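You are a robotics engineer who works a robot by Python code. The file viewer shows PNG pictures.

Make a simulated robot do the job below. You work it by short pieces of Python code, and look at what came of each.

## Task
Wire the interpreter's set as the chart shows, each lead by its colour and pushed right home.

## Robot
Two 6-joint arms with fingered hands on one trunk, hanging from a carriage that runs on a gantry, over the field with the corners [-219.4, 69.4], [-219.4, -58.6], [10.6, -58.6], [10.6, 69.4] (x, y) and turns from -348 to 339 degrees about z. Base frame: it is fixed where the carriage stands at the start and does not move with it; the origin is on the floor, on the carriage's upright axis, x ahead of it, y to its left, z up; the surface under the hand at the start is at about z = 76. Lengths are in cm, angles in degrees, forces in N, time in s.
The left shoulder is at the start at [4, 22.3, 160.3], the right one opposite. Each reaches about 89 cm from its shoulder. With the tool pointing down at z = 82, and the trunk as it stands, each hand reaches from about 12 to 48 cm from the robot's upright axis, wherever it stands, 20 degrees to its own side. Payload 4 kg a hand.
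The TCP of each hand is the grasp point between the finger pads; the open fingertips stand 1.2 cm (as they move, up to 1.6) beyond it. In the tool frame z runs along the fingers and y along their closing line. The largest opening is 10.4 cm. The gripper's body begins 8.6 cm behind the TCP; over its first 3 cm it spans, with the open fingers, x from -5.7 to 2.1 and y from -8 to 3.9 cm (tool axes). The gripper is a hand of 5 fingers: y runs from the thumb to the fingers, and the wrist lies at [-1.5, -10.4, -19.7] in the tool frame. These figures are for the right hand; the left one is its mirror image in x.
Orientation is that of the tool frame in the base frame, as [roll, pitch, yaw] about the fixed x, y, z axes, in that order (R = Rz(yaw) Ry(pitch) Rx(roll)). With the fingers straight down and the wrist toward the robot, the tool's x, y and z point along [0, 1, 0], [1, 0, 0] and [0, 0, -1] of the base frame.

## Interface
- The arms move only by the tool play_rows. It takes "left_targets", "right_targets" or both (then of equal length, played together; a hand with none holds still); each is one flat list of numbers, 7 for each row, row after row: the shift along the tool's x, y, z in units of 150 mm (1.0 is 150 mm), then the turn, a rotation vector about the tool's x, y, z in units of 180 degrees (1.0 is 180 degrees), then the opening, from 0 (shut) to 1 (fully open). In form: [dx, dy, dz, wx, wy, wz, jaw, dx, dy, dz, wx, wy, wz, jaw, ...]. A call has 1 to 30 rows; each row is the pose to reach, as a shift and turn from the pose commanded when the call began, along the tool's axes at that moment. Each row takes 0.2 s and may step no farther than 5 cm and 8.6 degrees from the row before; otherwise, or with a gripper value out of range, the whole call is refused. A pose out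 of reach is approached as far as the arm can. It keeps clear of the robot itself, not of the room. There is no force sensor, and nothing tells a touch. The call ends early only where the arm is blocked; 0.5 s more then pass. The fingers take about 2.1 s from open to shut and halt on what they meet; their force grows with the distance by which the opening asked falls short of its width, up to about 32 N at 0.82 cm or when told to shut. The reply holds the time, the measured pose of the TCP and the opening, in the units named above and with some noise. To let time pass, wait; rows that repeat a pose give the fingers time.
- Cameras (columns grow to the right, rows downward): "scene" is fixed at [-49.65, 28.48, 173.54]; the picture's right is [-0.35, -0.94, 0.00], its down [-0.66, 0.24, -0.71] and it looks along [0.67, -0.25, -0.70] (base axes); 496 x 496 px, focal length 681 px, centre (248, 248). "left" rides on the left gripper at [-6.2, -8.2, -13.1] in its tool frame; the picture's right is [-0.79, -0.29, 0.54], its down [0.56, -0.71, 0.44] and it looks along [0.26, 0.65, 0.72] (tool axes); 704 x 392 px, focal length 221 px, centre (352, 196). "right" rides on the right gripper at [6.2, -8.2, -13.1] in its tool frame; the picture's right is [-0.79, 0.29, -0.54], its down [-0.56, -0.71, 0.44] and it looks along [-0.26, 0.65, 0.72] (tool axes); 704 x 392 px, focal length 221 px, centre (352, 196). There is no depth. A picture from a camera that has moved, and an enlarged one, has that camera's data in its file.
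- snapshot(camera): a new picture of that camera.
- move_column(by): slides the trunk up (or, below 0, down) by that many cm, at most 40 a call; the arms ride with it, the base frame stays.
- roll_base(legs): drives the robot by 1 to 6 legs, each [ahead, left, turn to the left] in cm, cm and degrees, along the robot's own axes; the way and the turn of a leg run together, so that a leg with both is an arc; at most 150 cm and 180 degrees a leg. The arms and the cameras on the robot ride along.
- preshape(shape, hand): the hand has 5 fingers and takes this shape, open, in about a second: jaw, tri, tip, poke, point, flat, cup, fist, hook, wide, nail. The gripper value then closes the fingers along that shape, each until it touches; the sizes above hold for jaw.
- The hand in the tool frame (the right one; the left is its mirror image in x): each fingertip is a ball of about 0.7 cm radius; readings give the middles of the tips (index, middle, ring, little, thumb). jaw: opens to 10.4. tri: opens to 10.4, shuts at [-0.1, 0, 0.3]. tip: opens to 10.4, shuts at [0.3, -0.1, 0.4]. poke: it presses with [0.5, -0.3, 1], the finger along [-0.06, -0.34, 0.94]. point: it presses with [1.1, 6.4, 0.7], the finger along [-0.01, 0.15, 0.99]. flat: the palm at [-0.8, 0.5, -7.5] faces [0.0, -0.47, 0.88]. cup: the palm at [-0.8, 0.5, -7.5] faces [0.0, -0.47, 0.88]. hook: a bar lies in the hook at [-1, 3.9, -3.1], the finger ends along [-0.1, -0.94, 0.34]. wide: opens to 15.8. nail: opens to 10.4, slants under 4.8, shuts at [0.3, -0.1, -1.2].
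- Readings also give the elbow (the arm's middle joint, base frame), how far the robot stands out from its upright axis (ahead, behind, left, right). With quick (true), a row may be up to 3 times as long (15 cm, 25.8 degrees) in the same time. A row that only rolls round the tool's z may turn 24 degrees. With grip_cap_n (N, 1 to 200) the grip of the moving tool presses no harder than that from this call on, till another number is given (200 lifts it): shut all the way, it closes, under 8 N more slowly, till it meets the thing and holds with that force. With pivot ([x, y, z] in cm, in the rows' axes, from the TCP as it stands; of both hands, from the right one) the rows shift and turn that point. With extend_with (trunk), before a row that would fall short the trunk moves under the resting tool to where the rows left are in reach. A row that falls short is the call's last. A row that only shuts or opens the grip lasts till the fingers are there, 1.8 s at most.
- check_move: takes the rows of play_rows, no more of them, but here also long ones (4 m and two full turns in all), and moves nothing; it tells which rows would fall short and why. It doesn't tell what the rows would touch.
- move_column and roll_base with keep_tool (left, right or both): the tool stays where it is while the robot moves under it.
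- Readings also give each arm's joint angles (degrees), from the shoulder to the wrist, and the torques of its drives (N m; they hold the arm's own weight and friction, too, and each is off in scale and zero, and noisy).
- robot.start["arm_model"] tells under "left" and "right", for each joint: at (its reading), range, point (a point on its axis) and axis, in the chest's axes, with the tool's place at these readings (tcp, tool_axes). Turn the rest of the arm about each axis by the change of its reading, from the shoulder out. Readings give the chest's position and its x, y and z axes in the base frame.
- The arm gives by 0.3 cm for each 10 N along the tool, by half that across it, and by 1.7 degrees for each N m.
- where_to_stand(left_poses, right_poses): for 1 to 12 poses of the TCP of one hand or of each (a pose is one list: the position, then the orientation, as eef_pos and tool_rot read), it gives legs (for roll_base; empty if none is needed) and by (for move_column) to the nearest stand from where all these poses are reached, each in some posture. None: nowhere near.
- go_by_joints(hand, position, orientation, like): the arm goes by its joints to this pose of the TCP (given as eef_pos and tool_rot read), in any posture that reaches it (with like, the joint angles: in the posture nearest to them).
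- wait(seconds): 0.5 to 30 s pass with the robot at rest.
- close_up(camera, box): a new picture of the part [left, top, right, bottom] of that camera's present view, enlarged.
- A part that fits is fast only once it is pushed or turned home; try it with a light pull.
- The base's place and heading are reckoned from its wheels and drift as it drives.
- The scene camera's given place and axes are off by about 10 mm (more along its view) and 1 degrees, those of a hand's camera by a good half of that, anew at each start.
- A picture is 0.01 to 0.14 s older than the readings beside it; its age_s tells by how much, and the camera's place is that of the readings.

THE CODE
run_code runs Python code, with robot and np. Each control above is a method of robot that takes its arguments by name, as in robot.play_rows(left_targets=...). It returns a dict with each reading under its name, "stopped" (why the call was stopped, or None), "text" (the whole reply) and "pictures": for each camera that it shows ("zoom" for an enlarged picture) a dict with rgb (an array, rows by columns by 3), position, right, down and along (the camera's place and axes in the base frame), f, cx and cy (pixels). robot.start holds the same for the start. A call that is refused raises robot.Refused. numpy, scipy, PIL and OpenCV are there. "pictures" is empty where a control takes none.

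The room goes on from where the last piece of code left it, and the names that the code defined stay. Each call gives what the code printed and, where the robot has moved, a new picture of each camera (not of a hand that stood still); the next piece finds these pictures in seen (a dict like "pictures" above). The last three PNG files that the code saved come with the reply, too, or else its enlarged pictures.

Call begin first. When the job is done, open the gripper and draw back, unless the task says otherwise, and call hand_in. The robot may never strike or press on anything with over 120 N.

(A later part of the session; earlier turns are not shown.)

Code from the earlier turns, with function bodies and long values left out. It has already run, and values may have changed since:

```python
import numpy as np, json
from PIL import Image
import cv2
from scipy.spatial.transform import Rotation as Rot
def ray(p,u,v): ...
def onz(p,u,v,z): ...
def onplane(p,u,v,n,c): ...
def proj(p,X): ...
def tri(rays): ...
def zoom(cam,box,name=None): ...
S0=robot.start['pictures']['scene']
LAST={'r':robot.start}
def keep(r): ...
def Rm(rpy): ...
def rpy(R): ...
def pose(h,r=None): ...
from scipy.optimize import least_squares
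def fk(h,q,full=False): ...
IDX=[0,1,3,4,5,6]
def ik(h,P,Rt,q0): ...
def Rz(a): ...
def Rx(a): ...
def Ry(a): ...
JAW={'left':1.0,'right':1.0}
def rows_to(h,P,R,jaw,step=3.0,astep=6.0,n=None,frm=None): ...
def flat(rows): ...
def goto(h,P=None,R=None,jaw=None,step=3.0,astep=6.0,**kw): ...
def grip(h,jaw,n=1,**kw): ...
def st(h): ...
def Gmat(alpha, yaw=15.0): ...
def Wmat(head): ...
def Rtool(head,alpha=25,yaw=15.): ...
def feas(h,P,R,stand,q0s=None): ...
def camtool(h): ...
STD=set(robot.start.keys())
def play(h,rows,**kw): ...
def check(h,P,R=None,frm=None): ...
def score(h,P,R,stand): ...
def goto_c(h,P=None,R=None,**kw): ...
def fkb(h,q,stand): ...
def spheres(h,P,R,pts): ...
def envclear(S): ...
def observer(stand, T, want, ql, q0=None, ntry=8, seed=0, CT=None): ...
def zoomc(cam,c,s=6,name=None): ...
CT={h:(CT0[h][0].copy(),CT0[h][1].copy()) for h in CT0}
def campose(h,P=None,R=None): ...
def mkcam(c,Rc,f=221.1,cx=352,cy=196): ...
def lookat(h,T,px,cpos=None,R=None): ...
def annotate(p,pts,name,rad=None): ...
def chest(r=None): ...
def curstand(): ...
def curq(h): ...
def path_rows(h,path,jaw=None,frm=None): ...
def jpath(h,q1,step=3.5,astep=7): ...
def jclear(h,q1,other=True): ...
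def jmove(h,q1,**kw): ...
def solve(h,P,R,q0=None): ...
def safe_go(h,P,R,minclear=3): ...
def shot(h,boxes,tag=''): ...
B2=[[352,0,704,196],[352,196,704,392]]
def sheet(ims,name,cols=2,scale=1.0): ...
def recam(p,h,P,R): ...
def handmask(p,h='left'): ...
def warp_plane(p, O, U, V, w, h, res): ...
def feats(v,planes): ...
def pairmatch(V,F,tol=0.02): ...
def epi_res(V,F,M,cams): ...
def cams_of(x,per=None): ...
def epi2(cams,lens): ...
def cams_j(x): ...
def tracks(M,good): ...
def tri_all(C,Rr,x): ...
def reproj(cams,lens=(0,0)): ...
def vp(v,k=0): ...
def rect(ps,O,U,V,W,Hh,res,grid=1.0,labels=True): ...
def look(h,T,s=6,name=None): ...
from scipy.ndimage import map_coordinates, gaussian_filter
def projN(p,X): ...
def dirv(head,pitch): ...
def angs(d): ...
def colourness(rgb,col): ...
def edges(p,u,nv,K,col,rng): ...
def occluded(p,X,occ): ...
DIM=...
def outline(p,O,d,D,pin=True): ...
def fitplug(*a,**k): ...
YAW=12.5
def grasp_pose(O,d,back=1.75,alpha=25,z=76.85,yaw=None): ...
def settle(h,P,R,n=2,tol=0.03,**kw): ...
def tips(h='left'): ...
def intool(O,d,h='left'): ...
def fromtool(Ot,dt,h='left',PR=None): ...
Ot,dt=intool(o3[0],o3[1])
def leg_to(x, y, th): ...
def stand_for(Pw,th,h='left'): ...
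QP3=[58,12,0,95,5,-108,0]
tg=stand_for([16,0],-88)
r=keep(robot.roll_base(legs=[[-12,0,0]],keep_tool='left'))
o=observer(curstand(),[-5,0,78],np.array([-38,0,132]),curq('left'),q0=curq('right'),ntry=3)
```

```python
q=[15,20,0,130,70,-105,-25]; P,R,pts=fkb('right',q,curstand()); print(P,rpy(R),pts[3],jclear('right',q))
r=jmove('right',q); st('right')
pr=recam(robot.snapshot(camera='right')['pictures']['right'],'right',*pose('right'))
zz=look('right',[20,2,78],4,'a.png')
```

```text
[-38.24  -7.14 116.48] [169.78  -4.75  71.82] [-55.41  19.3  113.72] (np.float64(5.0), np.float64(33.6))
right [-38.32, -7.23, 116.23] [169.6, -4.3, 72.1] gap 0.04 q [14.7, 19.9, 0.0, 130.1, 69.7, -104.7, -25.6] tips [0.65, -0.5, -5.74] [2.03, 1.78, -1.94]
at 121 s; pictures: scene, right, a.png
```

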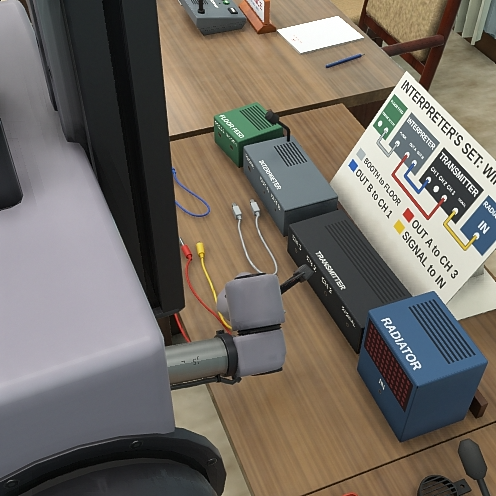

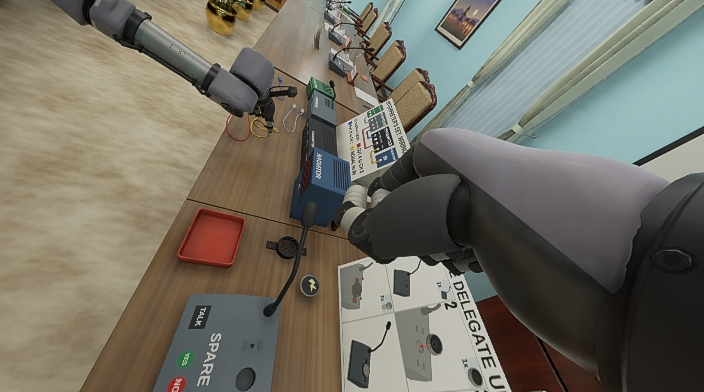

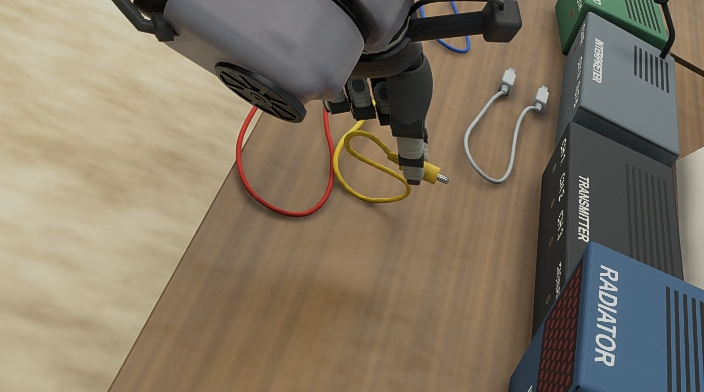

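```python
print('mic head',tri([ray(S0,472,460),ray(pr,310,213)]))
print('mic base',onz(pr,270,311,81),'unit',onz(pr,190,294,79),onz(pr,280,298,82),'tray',onz(pr,198,208,78),onz(pr,232,267,78),'table corner',onz(pr,188,200,76))
p=look('left',[14,-14.5,80],3); V1=dict(P=pose('left')[0],R=pose('left')[1],pics=[p])
print('rad top corners',onz(pr,313,148,91.5),onz(pr,306,180,91.5),onz(pr,350,160,91.5))
Image.fromarray(p['rgb']).save('a.png')
```

```text
mic head (array([-20.46, -11.74,  96.1 ]), [np.float64(0.04081175061407526), np.float64(0.040811750614064286)])
mic base [-33.86 -10.79  81.  ] unit [-31.48   2.96  79.  ] [-31.68 -12.08  82.  ] tray [-13.05   7.75  78.  ] [-25.21  -2.42  78.  ] table corner [-10.2   10.54  76.  ]
rad top corners [  6.8  -13.31  91.5 ] [ -7.07 -12.01  91.5 ] [  8.74 -26.02  91.5 ]
at 121 s; pictures: a.png
```

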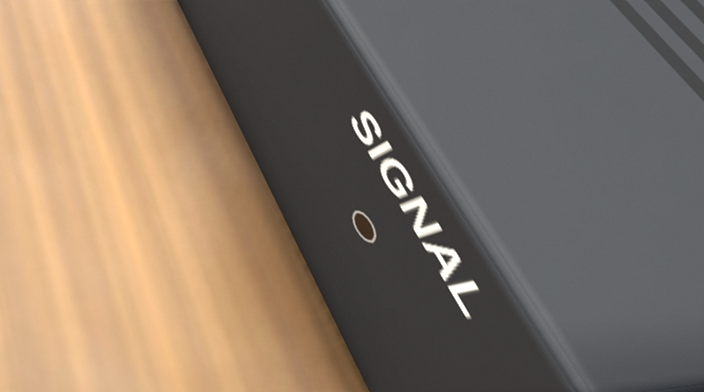

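```python
BOXES=[([-200,-60,0],[85,12,76]),([10,-27,76],[65,-12,83.6]),([65,-27,76],[79,-12,83.6]),([-8,-27,76],[8,-12,92]),([0,-52,76],[56,-28,106]),([57,-27,76],[66,-16,92]),
([-36,-14,76],[-17,-8,99]),([-56,-14,76],[-30,5,84]),([-27,-4,76],[-12,9,79]),([-200,-60,76],[-10,-22,108]),([-200,-22,76],[-56,10,95])]
def base_by(dx,dy,dth=0,**kw):
    S=curstand(); r=keep(robot.roll_base(legs=[leg_to(S[0]+dx,S[1]+dy,S[2]+dth)],**kw))
    if r['stopped']: print('STOPPED',r['stopped'])
    for k in r:
        if k not in STD and 'allow a turn' not in k: print('NOTE',k,r[k])
    print('stand',np.round(curstand(),1)); return r
r=base_by(-14,0); st('left')
O,d=fromtool(Ot,dt); p=look('left',O-1.5*d,4); o=fitplug([p],'yellow',O,d,prior=[.3,.3,.3,10,10,1,1,1,1]); print(intool(o[0],o[1]))
zz=look('right',[20,2,78],4,'a.png')
```

```text
stand [-35.7  35.4 -88.4 144.2]
left [2.26, -0.66, 85.64] [-174.3, 24.3, 106.4] gap 0.66 q [-12.4, -1.3, 0.0, 89.3, -41.1, -67.6, 124.3] tips [-0.61, 1.08, 0.35] [0.05, -1.1, 0.25]
yellow O [ 2.41 -2.82 84.84] head/pitch [-90.2  -2. ]  [(38, 0.28)]
(array([-1.6 , -0.3 ,  1.63]), array([-0.86, -0.24,  0.45]))
at 123 s; pictures: scene, right, left, a.png
```

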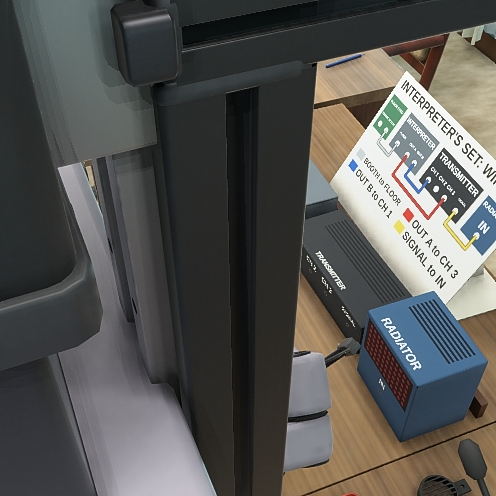

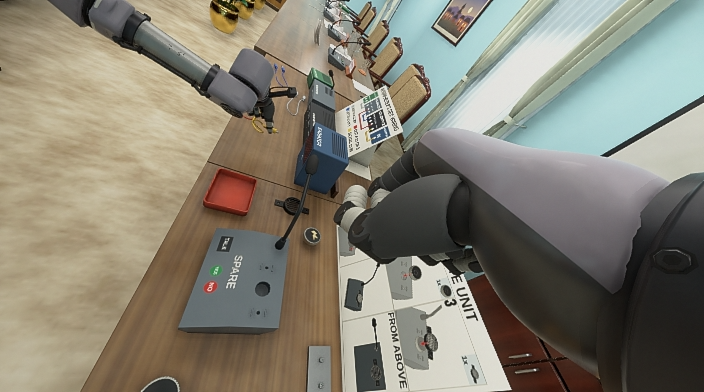

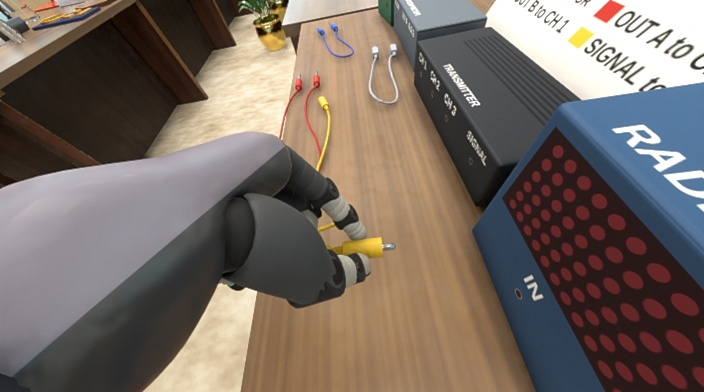

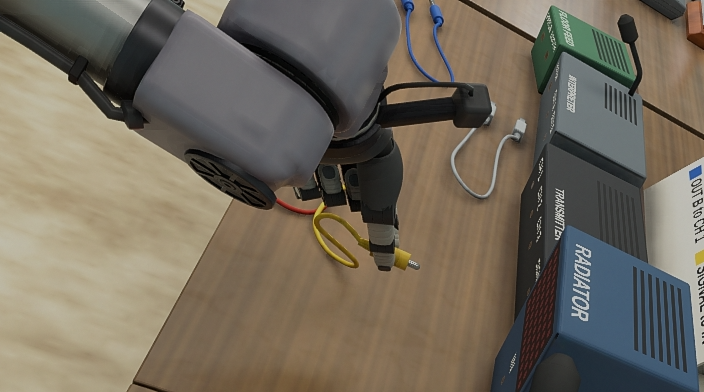

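```python
def observer2(stand,T,want,SL,q0=None,ntry=6,seed=0,px=(200,196),j6=(-108,60),cl=4):
    lo=np.array([-45,-7,25,-150,j6[0],-155.]);hi=np.array([100,90,135,150,j6[1],155.])
    def parts(x):
        q=np.zeros(7);q[IDX]=x;P,R,pts=fkb('right',q,stand);c=P+R@CT['right'][0];Rc=R@CT['right'][1]
        v=Rc.T@(np.array(T)-c);S=spheres('right',P,R,pts)
        dl=(np.linalg.norm(S[:,None,:3]-SL[None,:,:3],axis=2)-S[:,None,3]-SL[None,:,3]).min()
        return q,P,R,c,v,envclear(S),dl
    vd=np.array([(px[0]-352)/221,(px[1]-196)/221,1]);vd/=np.linalg.norm(vd)
    def f(x):
        q,P,R,c,v,ce,dl=parts(x)
        return np.r_[(c-want)*np.array([.25,.4,.6]),20*(v/np.linalg.norm(v)-vd),4*max(0,cl-ce),4*max(0,6-dl),0.01*(x-np.array([10,10,80,40,-40,0]))]
    rng=np.random.default_rng(seed);res=[]
    for i in range(ntry):
        x0=np.array(q0,float)[IDX] if (q0 is not None and i==0) else rng.uniform(lo*.6,hi*.6)
        s=least_squares(f,np.clip(x0,lo+1,hi-1),bounds=(lo,hi),max_nfev=50); res.append((s.cost,s.x))
    res.sort(key=lambda a:a[0]); q,P,R,c,v,ce,dl=parts(res[0][1])
    print('obs q',q.round(0),'cam',c.round(0),'px',round(352+221*v[0]/v[2]),round(196+221*v[1]/v[2]),'env',round(ce,1),'arm',round(dl,1),'cost',round(res[0][0],1))
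    return q
def leftS(P,R,stand):
    q,e,mg=feas('left',P,R,stand,q0s=[curq('left')]); return q,e,spheres('left',*fkb('left',q,stand))
S=curstand()
for dx,dy,dz,dth in [(0,0,0,0),(0,0,-8,0),(3,5,-10,0),(5,8,-12,-5)]:
    Sd=(S[0]+dx,S[1]+dy,S[2]+dth,S[3]+dz)
    q,e,SL=leftS(np.array([0.5,-9,80.5]),Rtool(-95,25,YAW),Sd); print(np.round(Sd),q.round(0),round(e,2))
    qo=observer2(Sd,[0,-12,80],np.array([-22,2,88]),SL,q0=curq('right'),ntry=3)
```

```text
[-36.  35. -88. 144.] [  1.  -2.   0.  65. -45. -56. 126.] 0.0
obs q [ -8.   2.   0. 105.  80. -57. -88.] cam [-50.   3. 100.] px 187 183 env 3.7 arm 25.2 cost 52.4
[-36.  35. -88. 136.] [ -2.  -3.   0.  85. -40. -68. 114.] 0.0
obs q [  0.  11.   0. 113.  69. -66. -40.] cam [-55.  -1. 105.] px 206 181 env 3.6 arm 32.2 cost 86.6
[-33.  40. -88. 134.] [  6.  -7.   0.  79. -44. -70. 113.] 0.0
obs q [ -1.   5.   0. 116.  70. -59. -68.] cam [-49.   4. 100.] px 182 172 env 3.4 arm 25.0 cost 56.0
[-31.  43. -93. 132.] [  8.  -5.   0.  81. -42. -76. 115.] 0.0
obs q [  6.  -2.   0. 113.  76. -70. -90.] cam [-47.   4. 100.] px 181 187 env 3.6 arm 20.9 cost 47.4
at 123 s; pictures: none, as the robot has not moved
```

```python
for Sd in [(-36,35,-88,144),(-30,48,-100,132),(-22,52,-110,130),(-28,52,-100,126)]:
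    q,e,SL=leftS(np.array([0.5,-9,80.5]),Rtool(-95,25,YAW),Sd); print(np.round(Sd),q.round(0),round(e,2))
    qo=observer2(Sd,[0,-12,80],np.array([-25,6,88]),SL,q0=[0,-5,0,100,80,-57,-100],ntry=4,cl=3)
    qo=observer2(Sd,[0,-12,80],np.array([-25,6,88]),SL,q0=[0,-5,0,100,-80,57,80],ntry=2,j6=(-20,108),cl=3)
```

```text
[-36  35 -88 144] [  1.  -2.   0.  66. -45. -56. 126.] 0.0
obs q [  -7.    1.    0.  102.   85.  -59. -100.] cam [-50.   2.  98.] px 188 181 env 2.7 arm 24.1 cost 41.8
obs q [-12.  -6.   0.  83. -88.  67.  28.] cam [-46.   6.  96.] px 211 195 env 2.8 arm 17.1 cost 28.3
[ -30   48 -100  132] [ 11.   2.   0.  78. -36. -79. 120.] 0.0
obs q [  10.   -7.    0.  105.   84.  -90. -134.] cam [-49.   7.  96.] px 198 197 env 2.8 arm 18.8 cost 30.2
obs q [  -6.   -7.    0.   82. -106.   92.  -55.] cam [-46.  10.  88.] px 195 195 env 2.9 arm 15.5 cost 18.0
[ -22   52 -110  130] [ 12.   4.   0.  79. -35. -87. 125.] 0.0
obs q [   8.   -7.    0.   84.   98.  -65. -114.] cam [-41.  16.  86.] px 179 197 env 2.9 arm 19.9 cost 19.6
obs q [  8.  -7.   0.  67. -82.  67.  53.] cam [-44.  18.  88.] px 202 189 env 2.9 arm 21.3 cost 23.6
[ -28   52 -100  126] [ 19.   0.   0.  78. -37. -86. 115.] 0.0
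obs q [ -3.  -7.   0. 103.  65. -97. 105.] cam [-49.  10.  88.] px 199 181 env 2.8 arm 21.5 cost 21.2
obs q [ -0.  -5.   0.  89. -87.  60.  57.] cam [-45.  18.  90.] px 205 187 env 2.9 arm 20.3 cost 25.6
at 123 s; pictures: none, as the robot has not moved
```

```python
QOBS=np.array([-8,2,0,105,80,-57,-88.]); print(jclear('right',QOBS))
qm=np.array([5,8,0,125,80,-80,-80.]); print(jclear('right',qm))
if jclear('right',qm)[0]>2.5:
    jmove('right',qm); print(jclear('right',QOBS))
    if jclear('right',QOBS)[0]>2.5: jmove('right',QOBS)
st('right')
keep(robot.wait(seconds=.5))
pl=[recam(zoom('left',b),'left',*pose('left')) for b in B2]
im1=rect(pl,[-10,-8,76],[1,0,0],[0,-1,0],52,9,0.04)
im2=rect(pl,[-10,-8,83.5],[1,0,0],[0,-1,0],52,9,0.04)
sheet([im1,im2],'a.png',cols=1)
zz=look('right',[1,-8,82],4,'b.png')
```

```text
(np.float64(3.6), np.float64(28.2))
(np.float64(13.7), np.float64(31.4))
(np.float64(3.6), np.float64(28.2))
right [-40.89, -9.79, 98.22] [133.4, 10.6, 58.9] gap 0.04 q [-8.1, 2.1, 0.0, 105.1, 79.9, -57.0, -88.0] tips [0.65, -0.5, -5.74] [2.03, 1.78, -1.94]
at 127 s; pictures: scene, right, a.png, b.png
```

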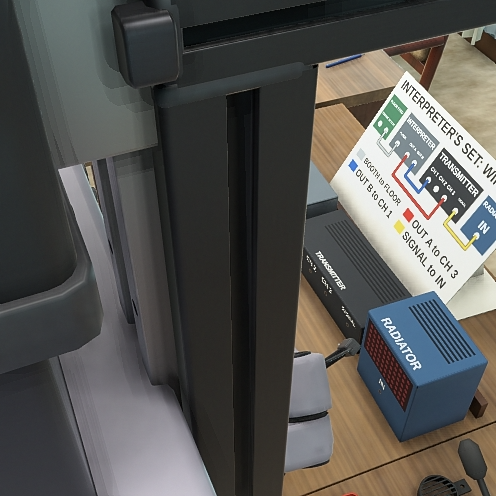

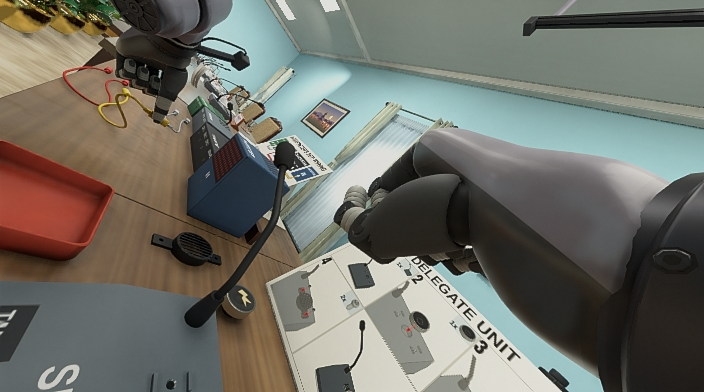

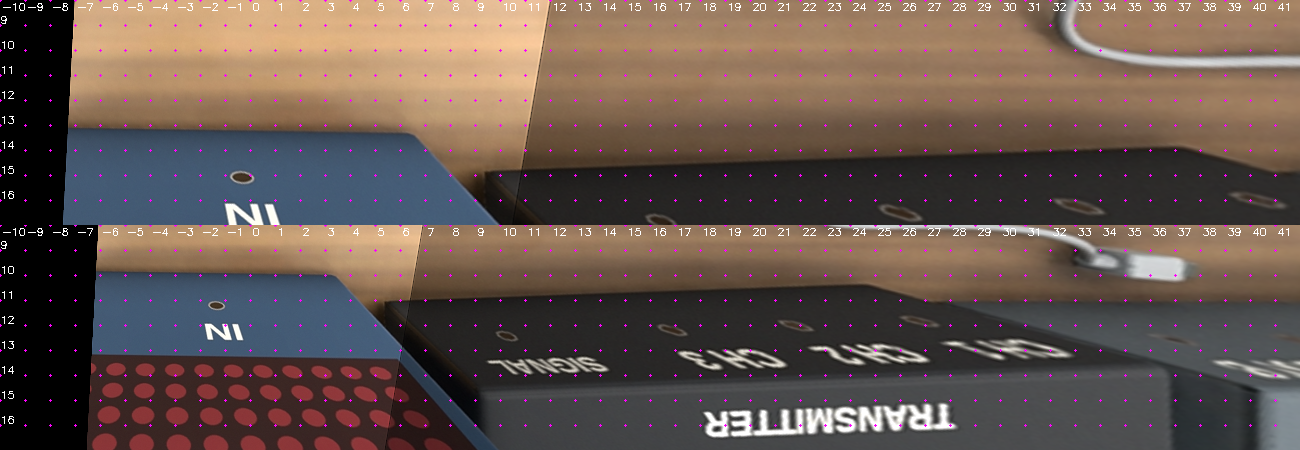

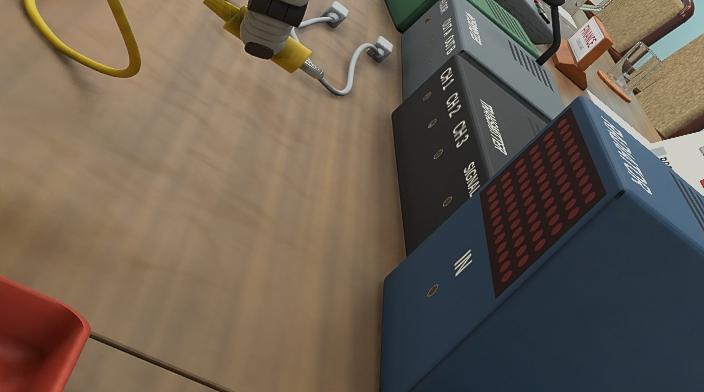

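```python
def ringpts(H,nrm,rad,shape,n=48):
    U=np.array([-nrm[1],nrm[0],0]);V=np.array([0,0,1.])
    if shape=='round':
        a=np.linspace(0,2*np.pi,n,endpoint=False);return H+rad*(np.cos(a)[:,None]*U+np.sin(a)[:,None]*V)
    w,h=0.665+rad,0.49+rad;t=np.linspace(-1,1,n//4,endpoint=False)
    q=np.r_[np.c_[t*w,np.full_like(t,h)],np.c_[np.full_like(t,w),-t*h],np.c_[-t*w,np.full_like(t,-h)],np.c_[np.full_like(t,-w),t*h]]
    return H+q[:,:1]*U+q[:,1:]*V
def findring(p,H,nrm,rad=.39,shape='round',srch=1.0):
    g=gaussian_filter(p['rgb'].astype(np.float32).min(-1),.6);sc=p['f']/np.linalg.norm(H-p['position'])
    r0=rad if shape=='round' else 0
    u0,ui,uo=[projN(p,ringpts(H,nrm,r0+k,shape))-.5 for k in (0,-.13,.13)]
    def scr(o):
        s=[map_coordinates(g,[(u[None,:,1]+o[:,1:2]),(u[None,:,0]+o[:,:1])],order=1,mode='nearest') for u in (u0,ui,uo)]
        return np.clip(s[0]-.5*(s[1]+s[2]),-40,40).mean(1)*.5+np.clip(s[0]-np.maximum(s[1],s[2]),-25,25).mean(1)*.5
    m=int(srch*sc)+1;o=np.stack(np.meshgrid(np.arange(-m,m+1.),np.arange(-m,m+1.)),-1).reshape(-1,2);b=o[np.argmax(scr(o))]
    o=b+np.stack(np.meshgrid(np.arange(-1,1.01,.1),np.arange(-1,1.01,.1)),-1).reshape(-1,2);s=scr(o);b=o[np.argmax(s)]
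    return proj(p,H)+b,s.max()
def anchor(p,H,uv):
    # shift the camera sideways so that H is seen at uv
    o,d=ray(p,*uv); v=H-o; sh=v-(v@d)*d; q=dict(p); q['position']=p['position']+sh; return q,sh
def view(p,c,span,marks=(),size=480,up=None):
    sc=p['f']/((np.array(c)-p['position'])@p['along']);k=size/(span*sc);u=proj(p,c)
    a=0
    if up is not None:
        w=proj(p,np.array(c)+.1*np.array(up))-u; a=np.arctan2(w[0],-w[1])
    Q=k*np.array([[np.cos(a),np.sin(a)],[-np.sin(a),np.cos(a)]])
    A=np.c_[Q,size/2-.5-Q@(u-.5)];im=cv2.warpAffine(p['rgb'],A,(size,size),flags=cv2.INTER_CUBIC)
    for pts,col in marks:
        for x in pts: cv2.circle(im,tuple(np.int32(np.round((Q@(x-u)+size/2-.5)*8))),8,col,-1,cv2.LINE_AA,3)
    return im
def fingerocc():
    P,R=pose('left');t=np.array(LAST['r']['left_fingertips']);out=[]
    for k in np.linspace(0,1,8):
        out.append(np.r_[P+R@(t[4]+k*np.array([0,-.7,-5])),.85+.25*k]);out.append(np.r_[P+R@(t[0]+k*np.array([-.2,2.6,-3.5])),.72+.2*k])
    return out
ST={'shR':np.zeros(3),'shL':np.zeros(3)}
def measure(col,ring=(1,1),srch=(.6,.6),name='a.png',span=7,kinds=(0,1,2)):
    keep(robot.wait(seconds=.5));H,nrm=ST['H'],ST['n'];O,d=fromtool(ST['Ot'],ST['dt']);O=O+ST['shL'];ps=[];sc=[]
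    for i,h in enumerate(('left','right')):
        key='sh'+h[0].upper();T=(O-1.0*d+H)/2
        p=look(h,T-ST[key],6 if np.linalg.norm(O-H)<4.5 or h=='right' else 3);p['position']=p['position']+ST[key]
        if ring[i]:
            uv,s=findring(p,H,nrm,ST['rad'],ST['shape'],srch[i]);p,sh=anchor(p,H,uv);ST[key]=ST[key]+sh;sc.append(round(float(s),1))
        ps.append(p)
    O,d=fromtool(ST['Ot'],ST['dt']);O=O+ST['shL'];occ=[s+np.r_[ST['shL'],0] for s in fingerocc()]
    O,d,_,_=fitplug(ps,col,O,d,occ=occ,prior=[1,1,1,20,20,1,1,1,1],kinds=kinds)
    ST['Ot'],ST['dt']=intool(O-ST['shL'],d);ST['O'],ST['d'],ST['ps']=O,d,ps
    tip=O+d*DIM[col]['Lp'];U=np.array([-nrm[1],nrm[0],0]);e=tip-H
    print('ring',sc,'shL',ST['shL'],'shR',ST['shR'],'in tool',ST['Ot'],ST['dt'].round(3))
    print('TIP side %.2f up %.2f depth %.2f | body gap %.2f | yaw err %.1f pitch %.1f'%(e@U,e[2],e@nrm,(H-O)@nrm,(angs(d)[0]-angs(nrm)[0]+180)%360-180,angs(d)[1]))
    ims=[]
    for i,p in enumerate(ps):
        c=(O-1.2*d+H)/2;sp=max(span,np.linalg.norm(O-2.8*d-H)+2)
        ims.append(view(p,c,sp,[(outline(p,O,d,DIM[col])[0],(0,255,0)),(projN(p,ringpts(H,nrm,ST['rad'] if ST['shape']=='round' else 0,ST['shape'],16)),(255,0,255))],size=640,up=[0,0,1] if i else None))
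    sheet(ims,name)
nI=dirv(-91,0)
p=look('left',[-0.5,-13.3,80],5); H=np.array([-0.9,-13.3,80]); uv,s=findring(p,H,nI,srch=1.2); print(uv,s); H=onz(p,*uv,80.0); print(H)
for rad in (.34,.36,.38,.4,.42): print(rad,findring(p,H,nI,rad,srch=.2))
Image.fromarray(view(p,H,4,[(projN(p,ringpts(H,nI,.39,'round',16)),(255,0,255))])).save('b.png')
print(onplane(p,*uv,nI,nI@np.array([-0.5,-13.25,76])))
```

```text
[344.71 223.56] 32.5
[ -0.87 -13.01  80.  ]
0.34 (array([344.61, 223.61]), np.float32(32.5))
0.36 (array([344.21, 222.01]), np.float32(32.5))
0.38 (array([343.91, 222.61]), np.float32(32.5))
0.4 (array([344.61, 224.01]), np.float32(32.5))
0.42 (array([344.41, 223.31]), np.float32(21.312151))
[ -0.81 -13.24  79.55]
at 127 s; pictures: b.png
```

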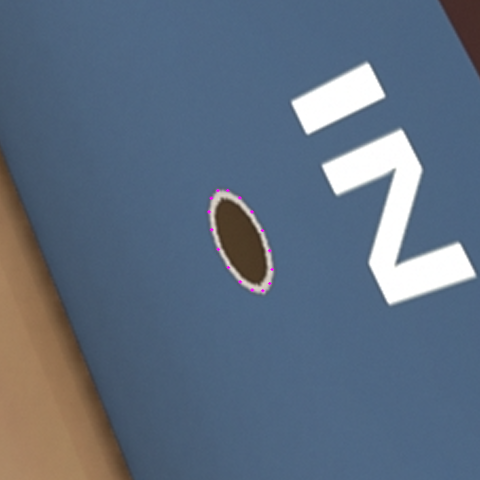

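```python
def findring(p,H,nrm,rad=.39,shape='round',srch=1.0):
    g=gaussian_filter(p['rgb'].astype(np.float32).min(-1),.6);sc=p['f']/np.linalg.norm(H-p['position'])
    r0=rad if shape=='round' else 0
    u0,ui,uo=[projN(p,ringpts(H,nrm,r0+k,shape))-.5 for k in (0,-.12,.12)]
    def scr(o):
        s=[map_coordinates(g,[(u[None,:,1]+o[:,1:2]),(u[None,:,0]+o[:,:1])],order=1,mode='nearest') for u in (u0,ui,uo)]
        a=s[0]-.5*(s[1]+s[2]);b=s[0]-np.maximum(s[1],s[2]);sq=lambda v:np.sign(v)*np.sqrt(np.abs(v)+4)-2*np.sign(v)
        return (sq(a)+sq(b)).mean(1)-.02*np.std(s[1],axis=1)-.02*np.std(s[2],axis=1)
    m=int(srch*sc)+1;o=np.stack(np.meshgrid(np.arange(-m,m+1.),np.arange(-m,m+1.)),-1).reshape(-1,2);b=o[np.argmax(scr(o))]
    o=b+np.stack(np.meshgrid(np.arange(-1,1.01,.1),np.arange(-1,1.01,.1)),-1).reshape(-1,2);s=scr(o);b=o[np.argmax(s)]
    return proj(p,H)+b,s.max()
for rad in (.34,.36,.38,.4): print(rad,findring(p,H,nI,rad,srch=.2))
pl0=recam(seen['left'],'left',*pose('left')) if 'left' in seen else None
print('top front edge',onplane(zz,620,192,[0,1,0],-13.05),onplane(zz,583,98,[0,1,0],-13.2))
ST.update(H=H,n=nI,rad=.37,shape='round',Ot=Ot,dt=dt,shL=np.zeros(3),shR=np.zeros(3))
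pR=look('right',H,6); uv,s=findring(pR,H,nI,.37,srch=2.0); print(uv,s); pR,sh=anchor(pR,H,uv); ST['shR']=sh; print(sh)
print('top front edge',onplane(dict(zz,position=zz['position']+sh),620,192,[0,1,0],-13.0))
O,d=fromtool(Ot,dt); p1=look('left',O-d,6); p2=look('right',O-d-sh,6); p2['position']=p2['position']+sh
o=fitplug([p1,p2],'yellow',O,d,occ=fingerocc(),name='a.png',rngs=(.6,.35,.2,.1,.05,.04)); print(intool(o[0],o[1]))
```

```text
0.34 (array([344.81, 224.31]), np.float32(15.588313))
0.36 (array([344.61, 224.11]), np.float32(17.584007))
0.38 (array([344.91, 224.41]), np.float32(15.928778))
0.4 (array([344.81, 224.21]), np.float32(10.932858))
top front edge [ -8.51 -13.05  92.06] [  4.96 -13.2   92.45]
[368.19 187.77] 8.354028
[-0.13  0.19 -0.49]
top front edge [ -8.3  -13.    91.51]
yellow O [ 2.23 -2.91 85.14] head/pitch [-90.6   0.4]  [(32, 0.66), (26, 0.55)]
(array([-1.74, -0.43,  1.33]), array([-0.87, -0.25,  0.42]))
at 127 s; pictures: a.png
```

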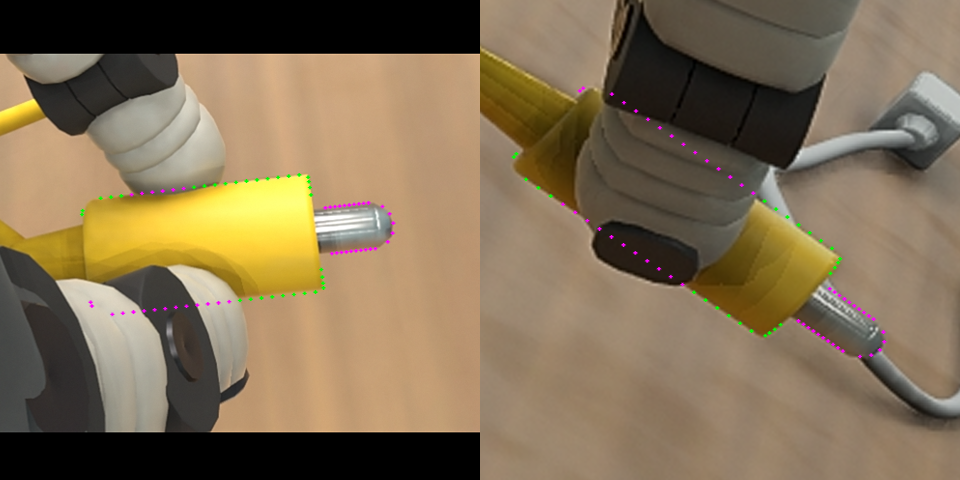

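```python
ST['Ot'],ST['dt']=intool(o[0],o[1]); ST['rad']=.36
def minrot(a,b):
    ax=np.cross(a,b);s=np.linalg.norm(ax)
    return np.eye(3) if s<1e-9 else Rot.from_rotvec(ax/s*np.arctan2(s,a@b)).as_matrix()
def placepose(gap,side=0,up=0,turn=True):
    P,R=pose('left');H,nrm=ST['H'],ST['n'];U=np.array([-nrm[1],nrm[0],0])
    Rn=minrot(R@ST['dt'],nrm)@R if turn else R
    O=H-gap*nrm+side*U+[0,0,up]-ST['shL']
    return O-Rn@ST['Ot'],Rn
def place(gap,side=0,up=0,step=1.0,turn=True):
    P,R=placepose(gap,side,up,turn); r=goto_c('left',P,R,step=step,astep=3); print('pose err',(pose('left')[0]-P).round(2)); return r
place(5,0,1.5,step=1.5); place(.95+1.3); measure('yellow')
```

```text
pose err [-0.01  0.17  0.16]
pose err [ 0.04 -0.08 -0.24]
yellow O [ -0.8  -10.86  79.83] head/pitch [-91.1  -1.4]  [(36, 0.66), (25, 0.13)]
ring [9.8, 7.3] shL [ 0.03 -0.06  0.02] shR [-0.13  0.19 -0.49] in tool [-1.73 -0.46  1.29] [-0.86 -0.25  0.43]
TIP side 0.03 up -0.19 depth -1.20 | body gap 2.15 | yaw err -0.1 pitch -1.4
at 130 s; pictures: scene, left, a.png
```

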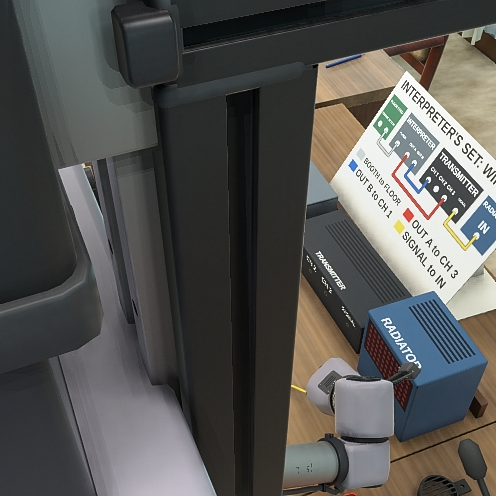

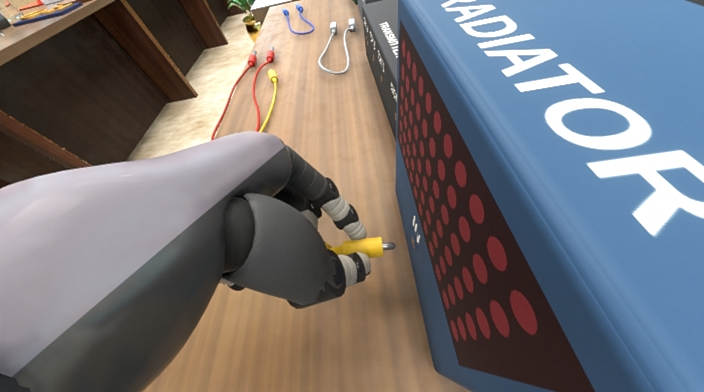

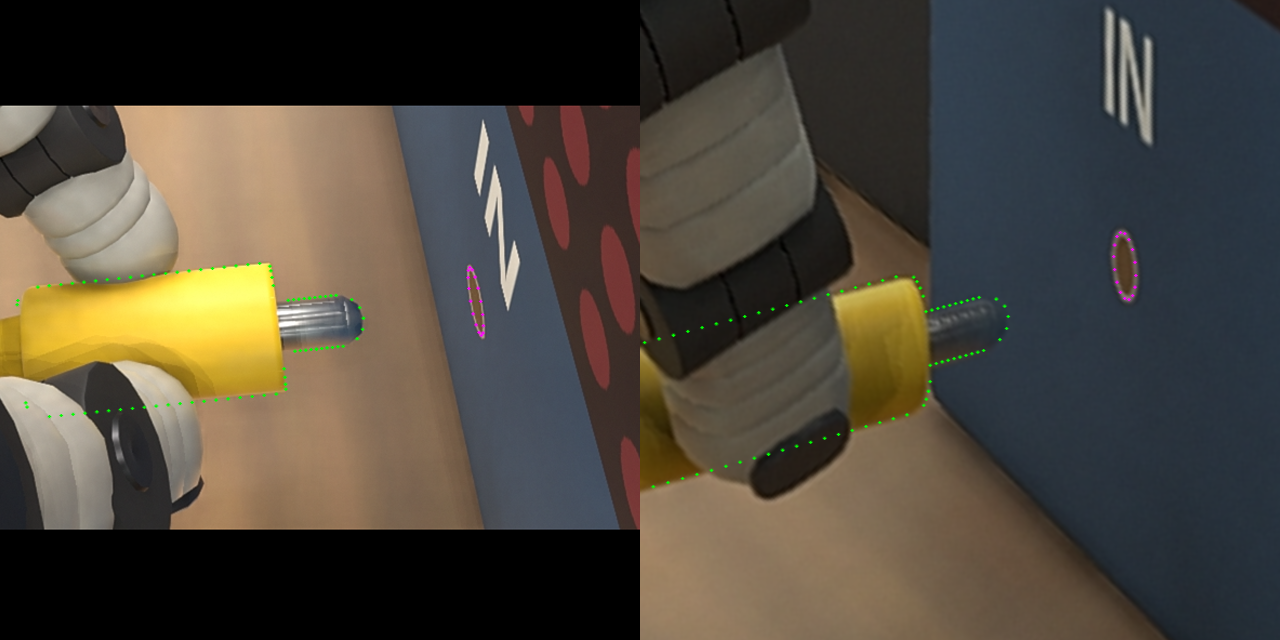

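```python
place(.95+.35,step=.5); measure('yellow',srch=(.25,.1))
```

```text
pose err [-0.08 -0.09  0.01]
yellow O [ -0.85 -11.76  79.92] head/pitch [-91.1  -0.7]  [(28, 0.55), (25, 0.23)]
ring [5.5, 8.0] shL [ 0.05 -0.03  0.02] shR [-0.13  0.19 -0.48] in tool [-1.7  -0.42  1.39] [-0.86 -0.25  0.44]
TIP side -0.01 up -0.10 depth -0.30 | body gap 1.25 | yaw err -0.1 pitch -0.7
at 132 s; pictures: scene, left, a.png
```

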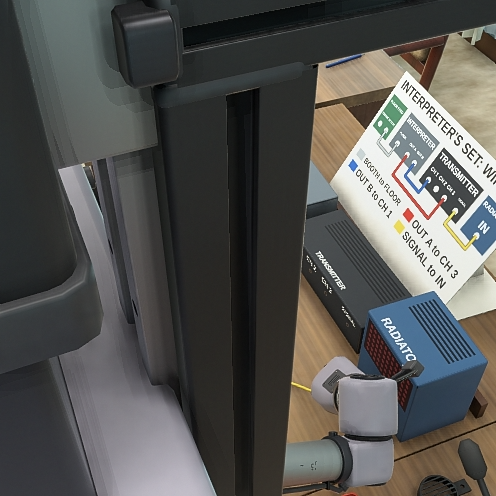

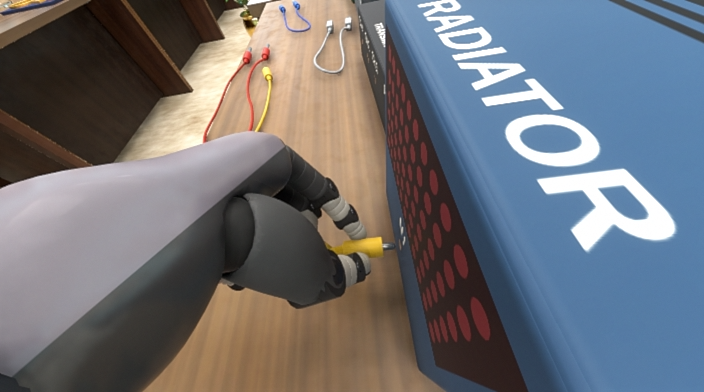

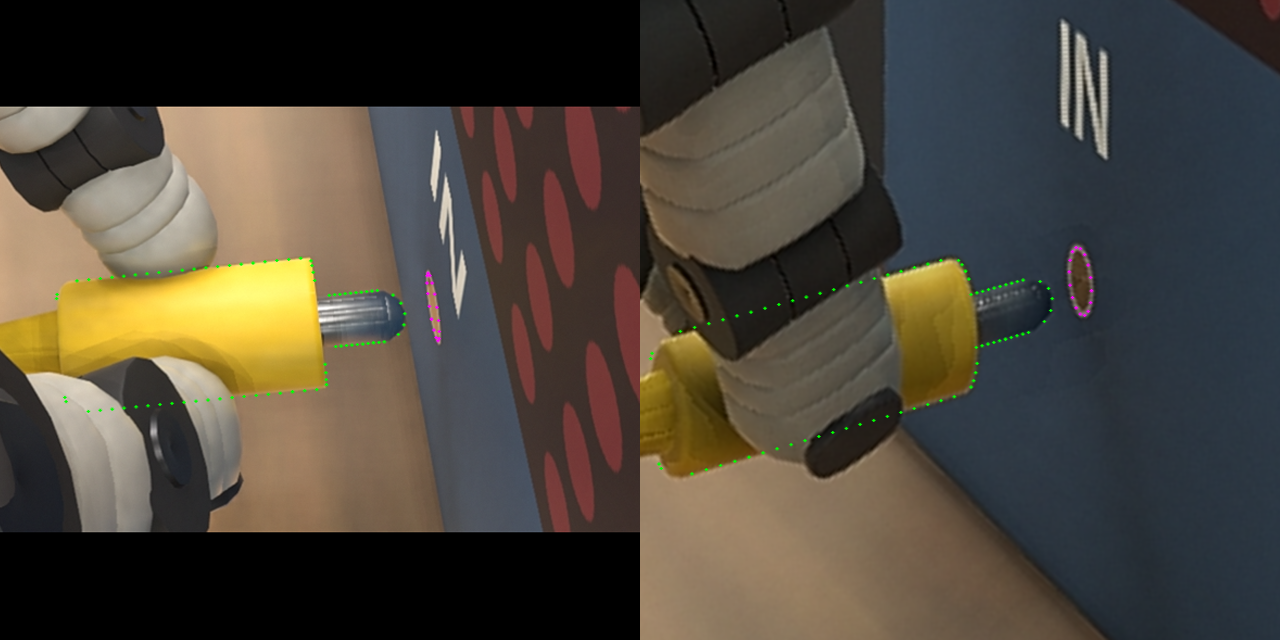

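```python
def nudge(fwd=0,side=0,up=0,step=.2,h='left',**kw):
    nrm=ST['n'];U=np.array([-nrm[1],nrm[0],0]);P,R=pose(h);v=fwd*nrm+side*U+[0,0,up]
    n_=max(1,int(np.ceil(np.linalg.norm(v)/step)));dl=R.T@v/15
    t0=np.array(LAST['r'][h+'_joint torques'])
    r=play(h,[list(dl*k/n_)+[0,0,0,JAW[h]] for k in range(1,n_+1)],**kw)
    m=pose(h)[0]-P; print('asked %.2f %.2f %.2f moved %.2f %.2f %.2f'%(fwd,side,up,m@nrm,m@U,m[2]),'dtorque',(np.array(r[h+'_joint torques'])-t0).round(1),'tips',r[h+'_fingertips'][0],r[h+'_fingertips'][4]); return r
nudge(.1,0,.1); nudge(.6); measure('yellow',ring=(0,0))
```

```text
asked 0.10 0.00 0.10 moved 0.10 0.14 0.04 dtorque [ 0.6 -0.8 -0.1 -0.4 -0.1 -0.   0.1] tips [-0.6, 1.11, 0.46] [0.05, -1.1, 0.25]
asked 0.60 0.00 0.00 moved 0.44 -0.06 0.04 dtorque [ 1.   0.1  0.3  1.   0.   0.5 -0.1] tips [-0.6, 1.11, 0.46] [0.05, -1.1, 0.25]
yellow O [ -0.75 -12.29  79.97] head/pitch [-91.5   1.3]  [(27, 0.42), (26, 0.68)]
ring [] shL [ 0.05 -0.03  0.02] shR [-0.13  0.19 -0.48] in tool [-1.66 -0.37  1.42] [-0.87 -0.27  0.41]
TIP side 0.10 up -0.01 depth 0.23 | body gap 0.72 | yaw err -0.5 pitch 1.3
at 134 s; pictures: scene, left, a.png
```

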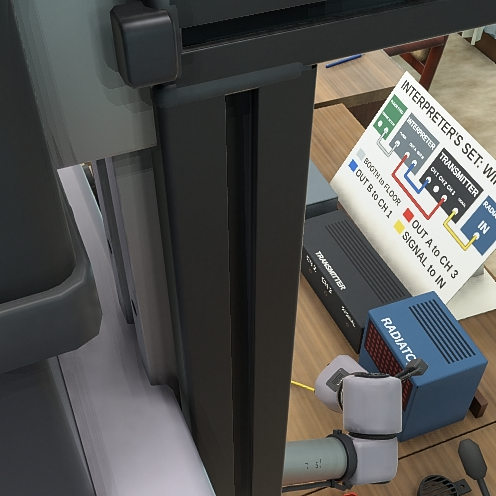

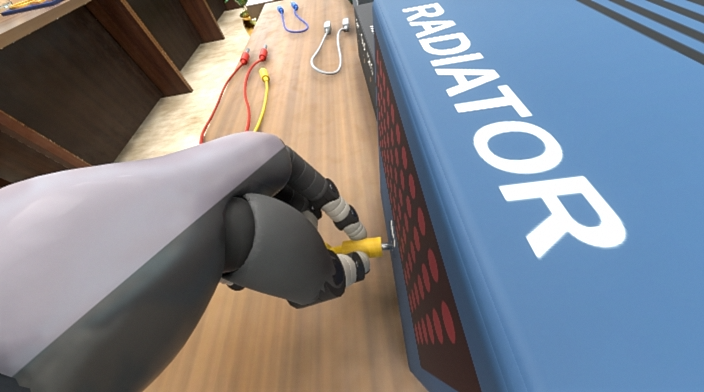

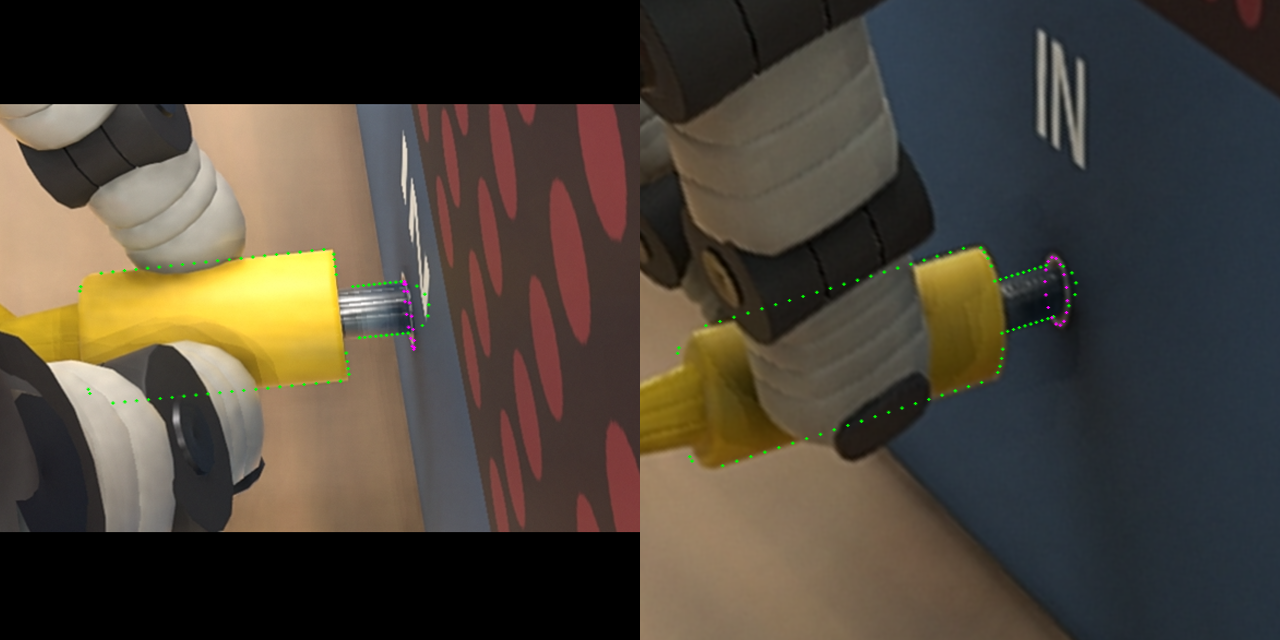

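```python
nudge(.1,-.09,0); nudge(.35); measure('yellow',ring=(0,0))
```

```text
asked 0.10 -0.09 0.00 moved 0.09 -0.01 0.00 dtorque [ 0.3 -0.7 -0.4 -0.2 -0.   0.1 -0. ] tips [-0.6, 1.11, 0.46] [0.01, -1.02, 0.21]
asked 0.35 0.00 0.00 moved 0.25 -0.01 -0.16 dtorque [0.8 0.4 0.2 1.4 0.1 0.5 0. ] tips [-0.6, 1.11, 0.46] [0.0, -0.93, 0.23]
yellow O [ -0.77 -12.52  79.92] head/pitch [-92.4   3.2]  [(25, 0.61), (28, 0.95)]
ring [] shL [ 0.05 -0.03  0.02] shR [-0.13  0.19 -0.48] in tool [-1.61 -0.37  1.26] [-0.88 -0.29  0.38]
TIP side 0.07 up -0.02 depth 0.46 | body gap 0.49 | yaw err -1.4 pitch 3.2
at 135 s; pictures: scene, a.png
```

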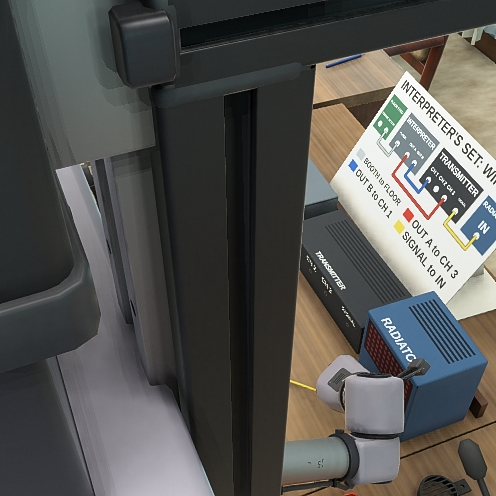

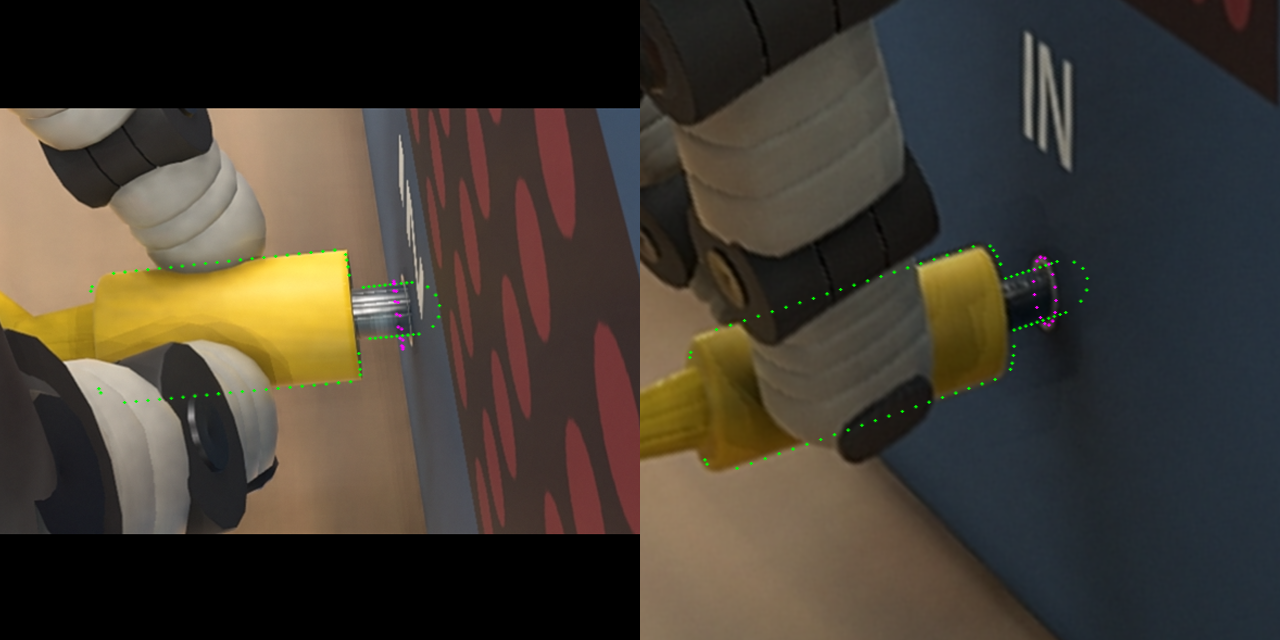

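```python
nudge(.1,0,.2); nudge(.3,0,.1); measure('yellow',ring=(0,0))
```

```text
asked 0.10 0.00 0.20 moved 0.04 -0.11 0.30 dtorque [ 1.  -0.6  0.   0.6  0.1  0.2  0.1] tips [-0.6, 1.11, 0.46] [0.12, -0.9, 0.21]
asked 0.30 0.00 0.10 moved 0.04 0.12 0.07 dtorque [ 2.2  0.5 -0.3 -0.3 -0.3  0.4  0.2] tips [-0.6, 1.11, 0.46] [-0.01, -0.88, 0.19]
yellow O [ -0.79 -12.58  80.19] head/pitch [-92.8  -3.1]  [(25, 0.27), (24, 0.64)]
ring [] shL [ 0.05 -0.03  0.02] shR [-0.13  0.19 -0.48] in tool [-1.55 -0.38  1.31] [-0.84 -0.28  0.47]
TIP side 0.04 up 0.14 depth 0.52 | body gap 0.43 | yaw err -1.8 pitch -3.1
at 137 s; pictures: scene, a.png
```

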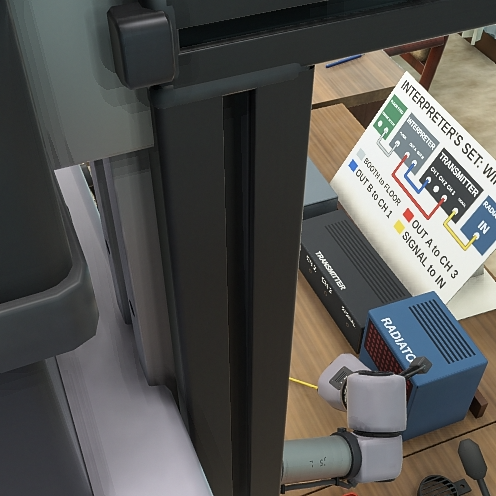

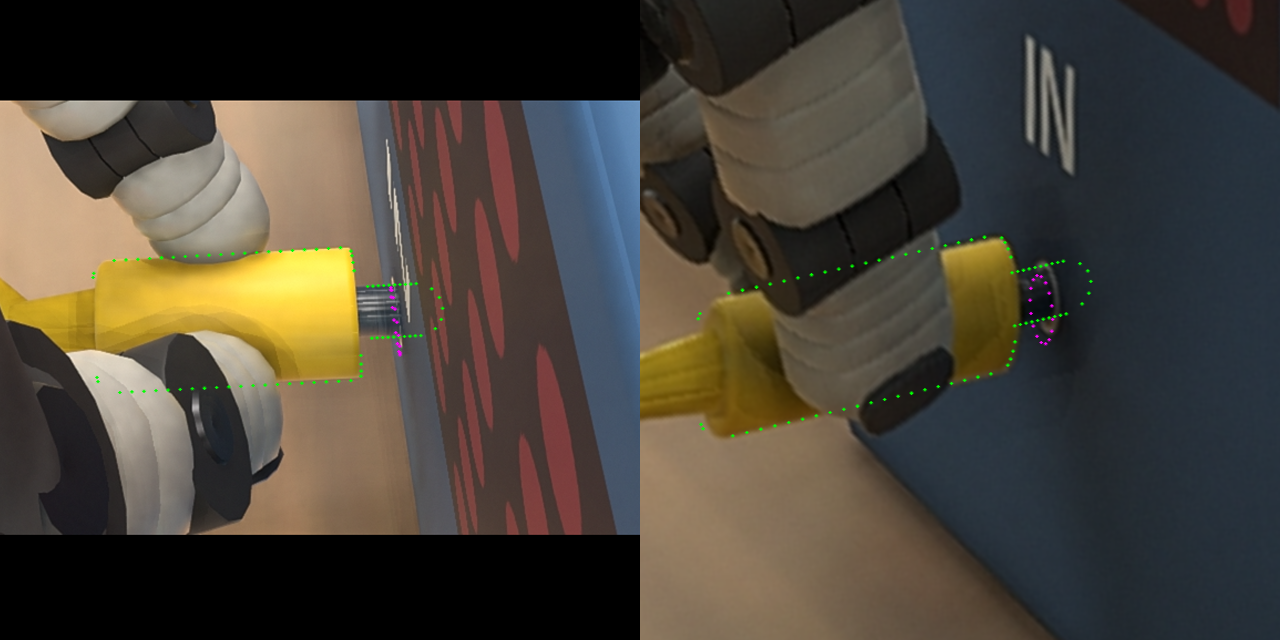

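```python
print(LAST['r']['chest position'],LAST['r']['robot x, y, heading'])
grip('left',0,1,grip_cap_n=18); st('left')
nudge(.35,0,-.03); measure('yellow',ring=(0,0))
```

```text
[-35.73, 35.62, 144.23] [-35.65, 35.45, -88.3]
left [-0.88, -10.56, 80.68] [-174.0, 24.5, 106.4] gap 0.6 q [6.4, -4.2, 0.0, 59.5, -47.8, -60.6, 134.3] tips [-0.6, 1.11, 0.46] [-0.01, -0.88, 0.19]
asked 0.35 0.00 -0.03 moved 0.35 -0.04 -0.06 dtorque [ 0.4 -1.   0.3 -0.4  0.   0.2  0. ] tips [-0.6, 1.11, 0.46] [-0.01, -0.88, 0.19]
yellow O [ -0.81 -12.98  80.15] head/pitch [-92.9  -1.6]  [(20, 0.31), (25, 0.25)]
ring [] shL [ 0.05 -0.03  0.02] shR [-0.13  0.19 -0.48] in tool [-1.56 -0.38  1.3 ] [-0.85 -0.28  0.45]
TIP side 0.03 up 0.12 depth 0.91 | body gap 0.03 | yaw err -1.9 pitch -1.6
at 139 s; pictures: scene, left, a.png
```

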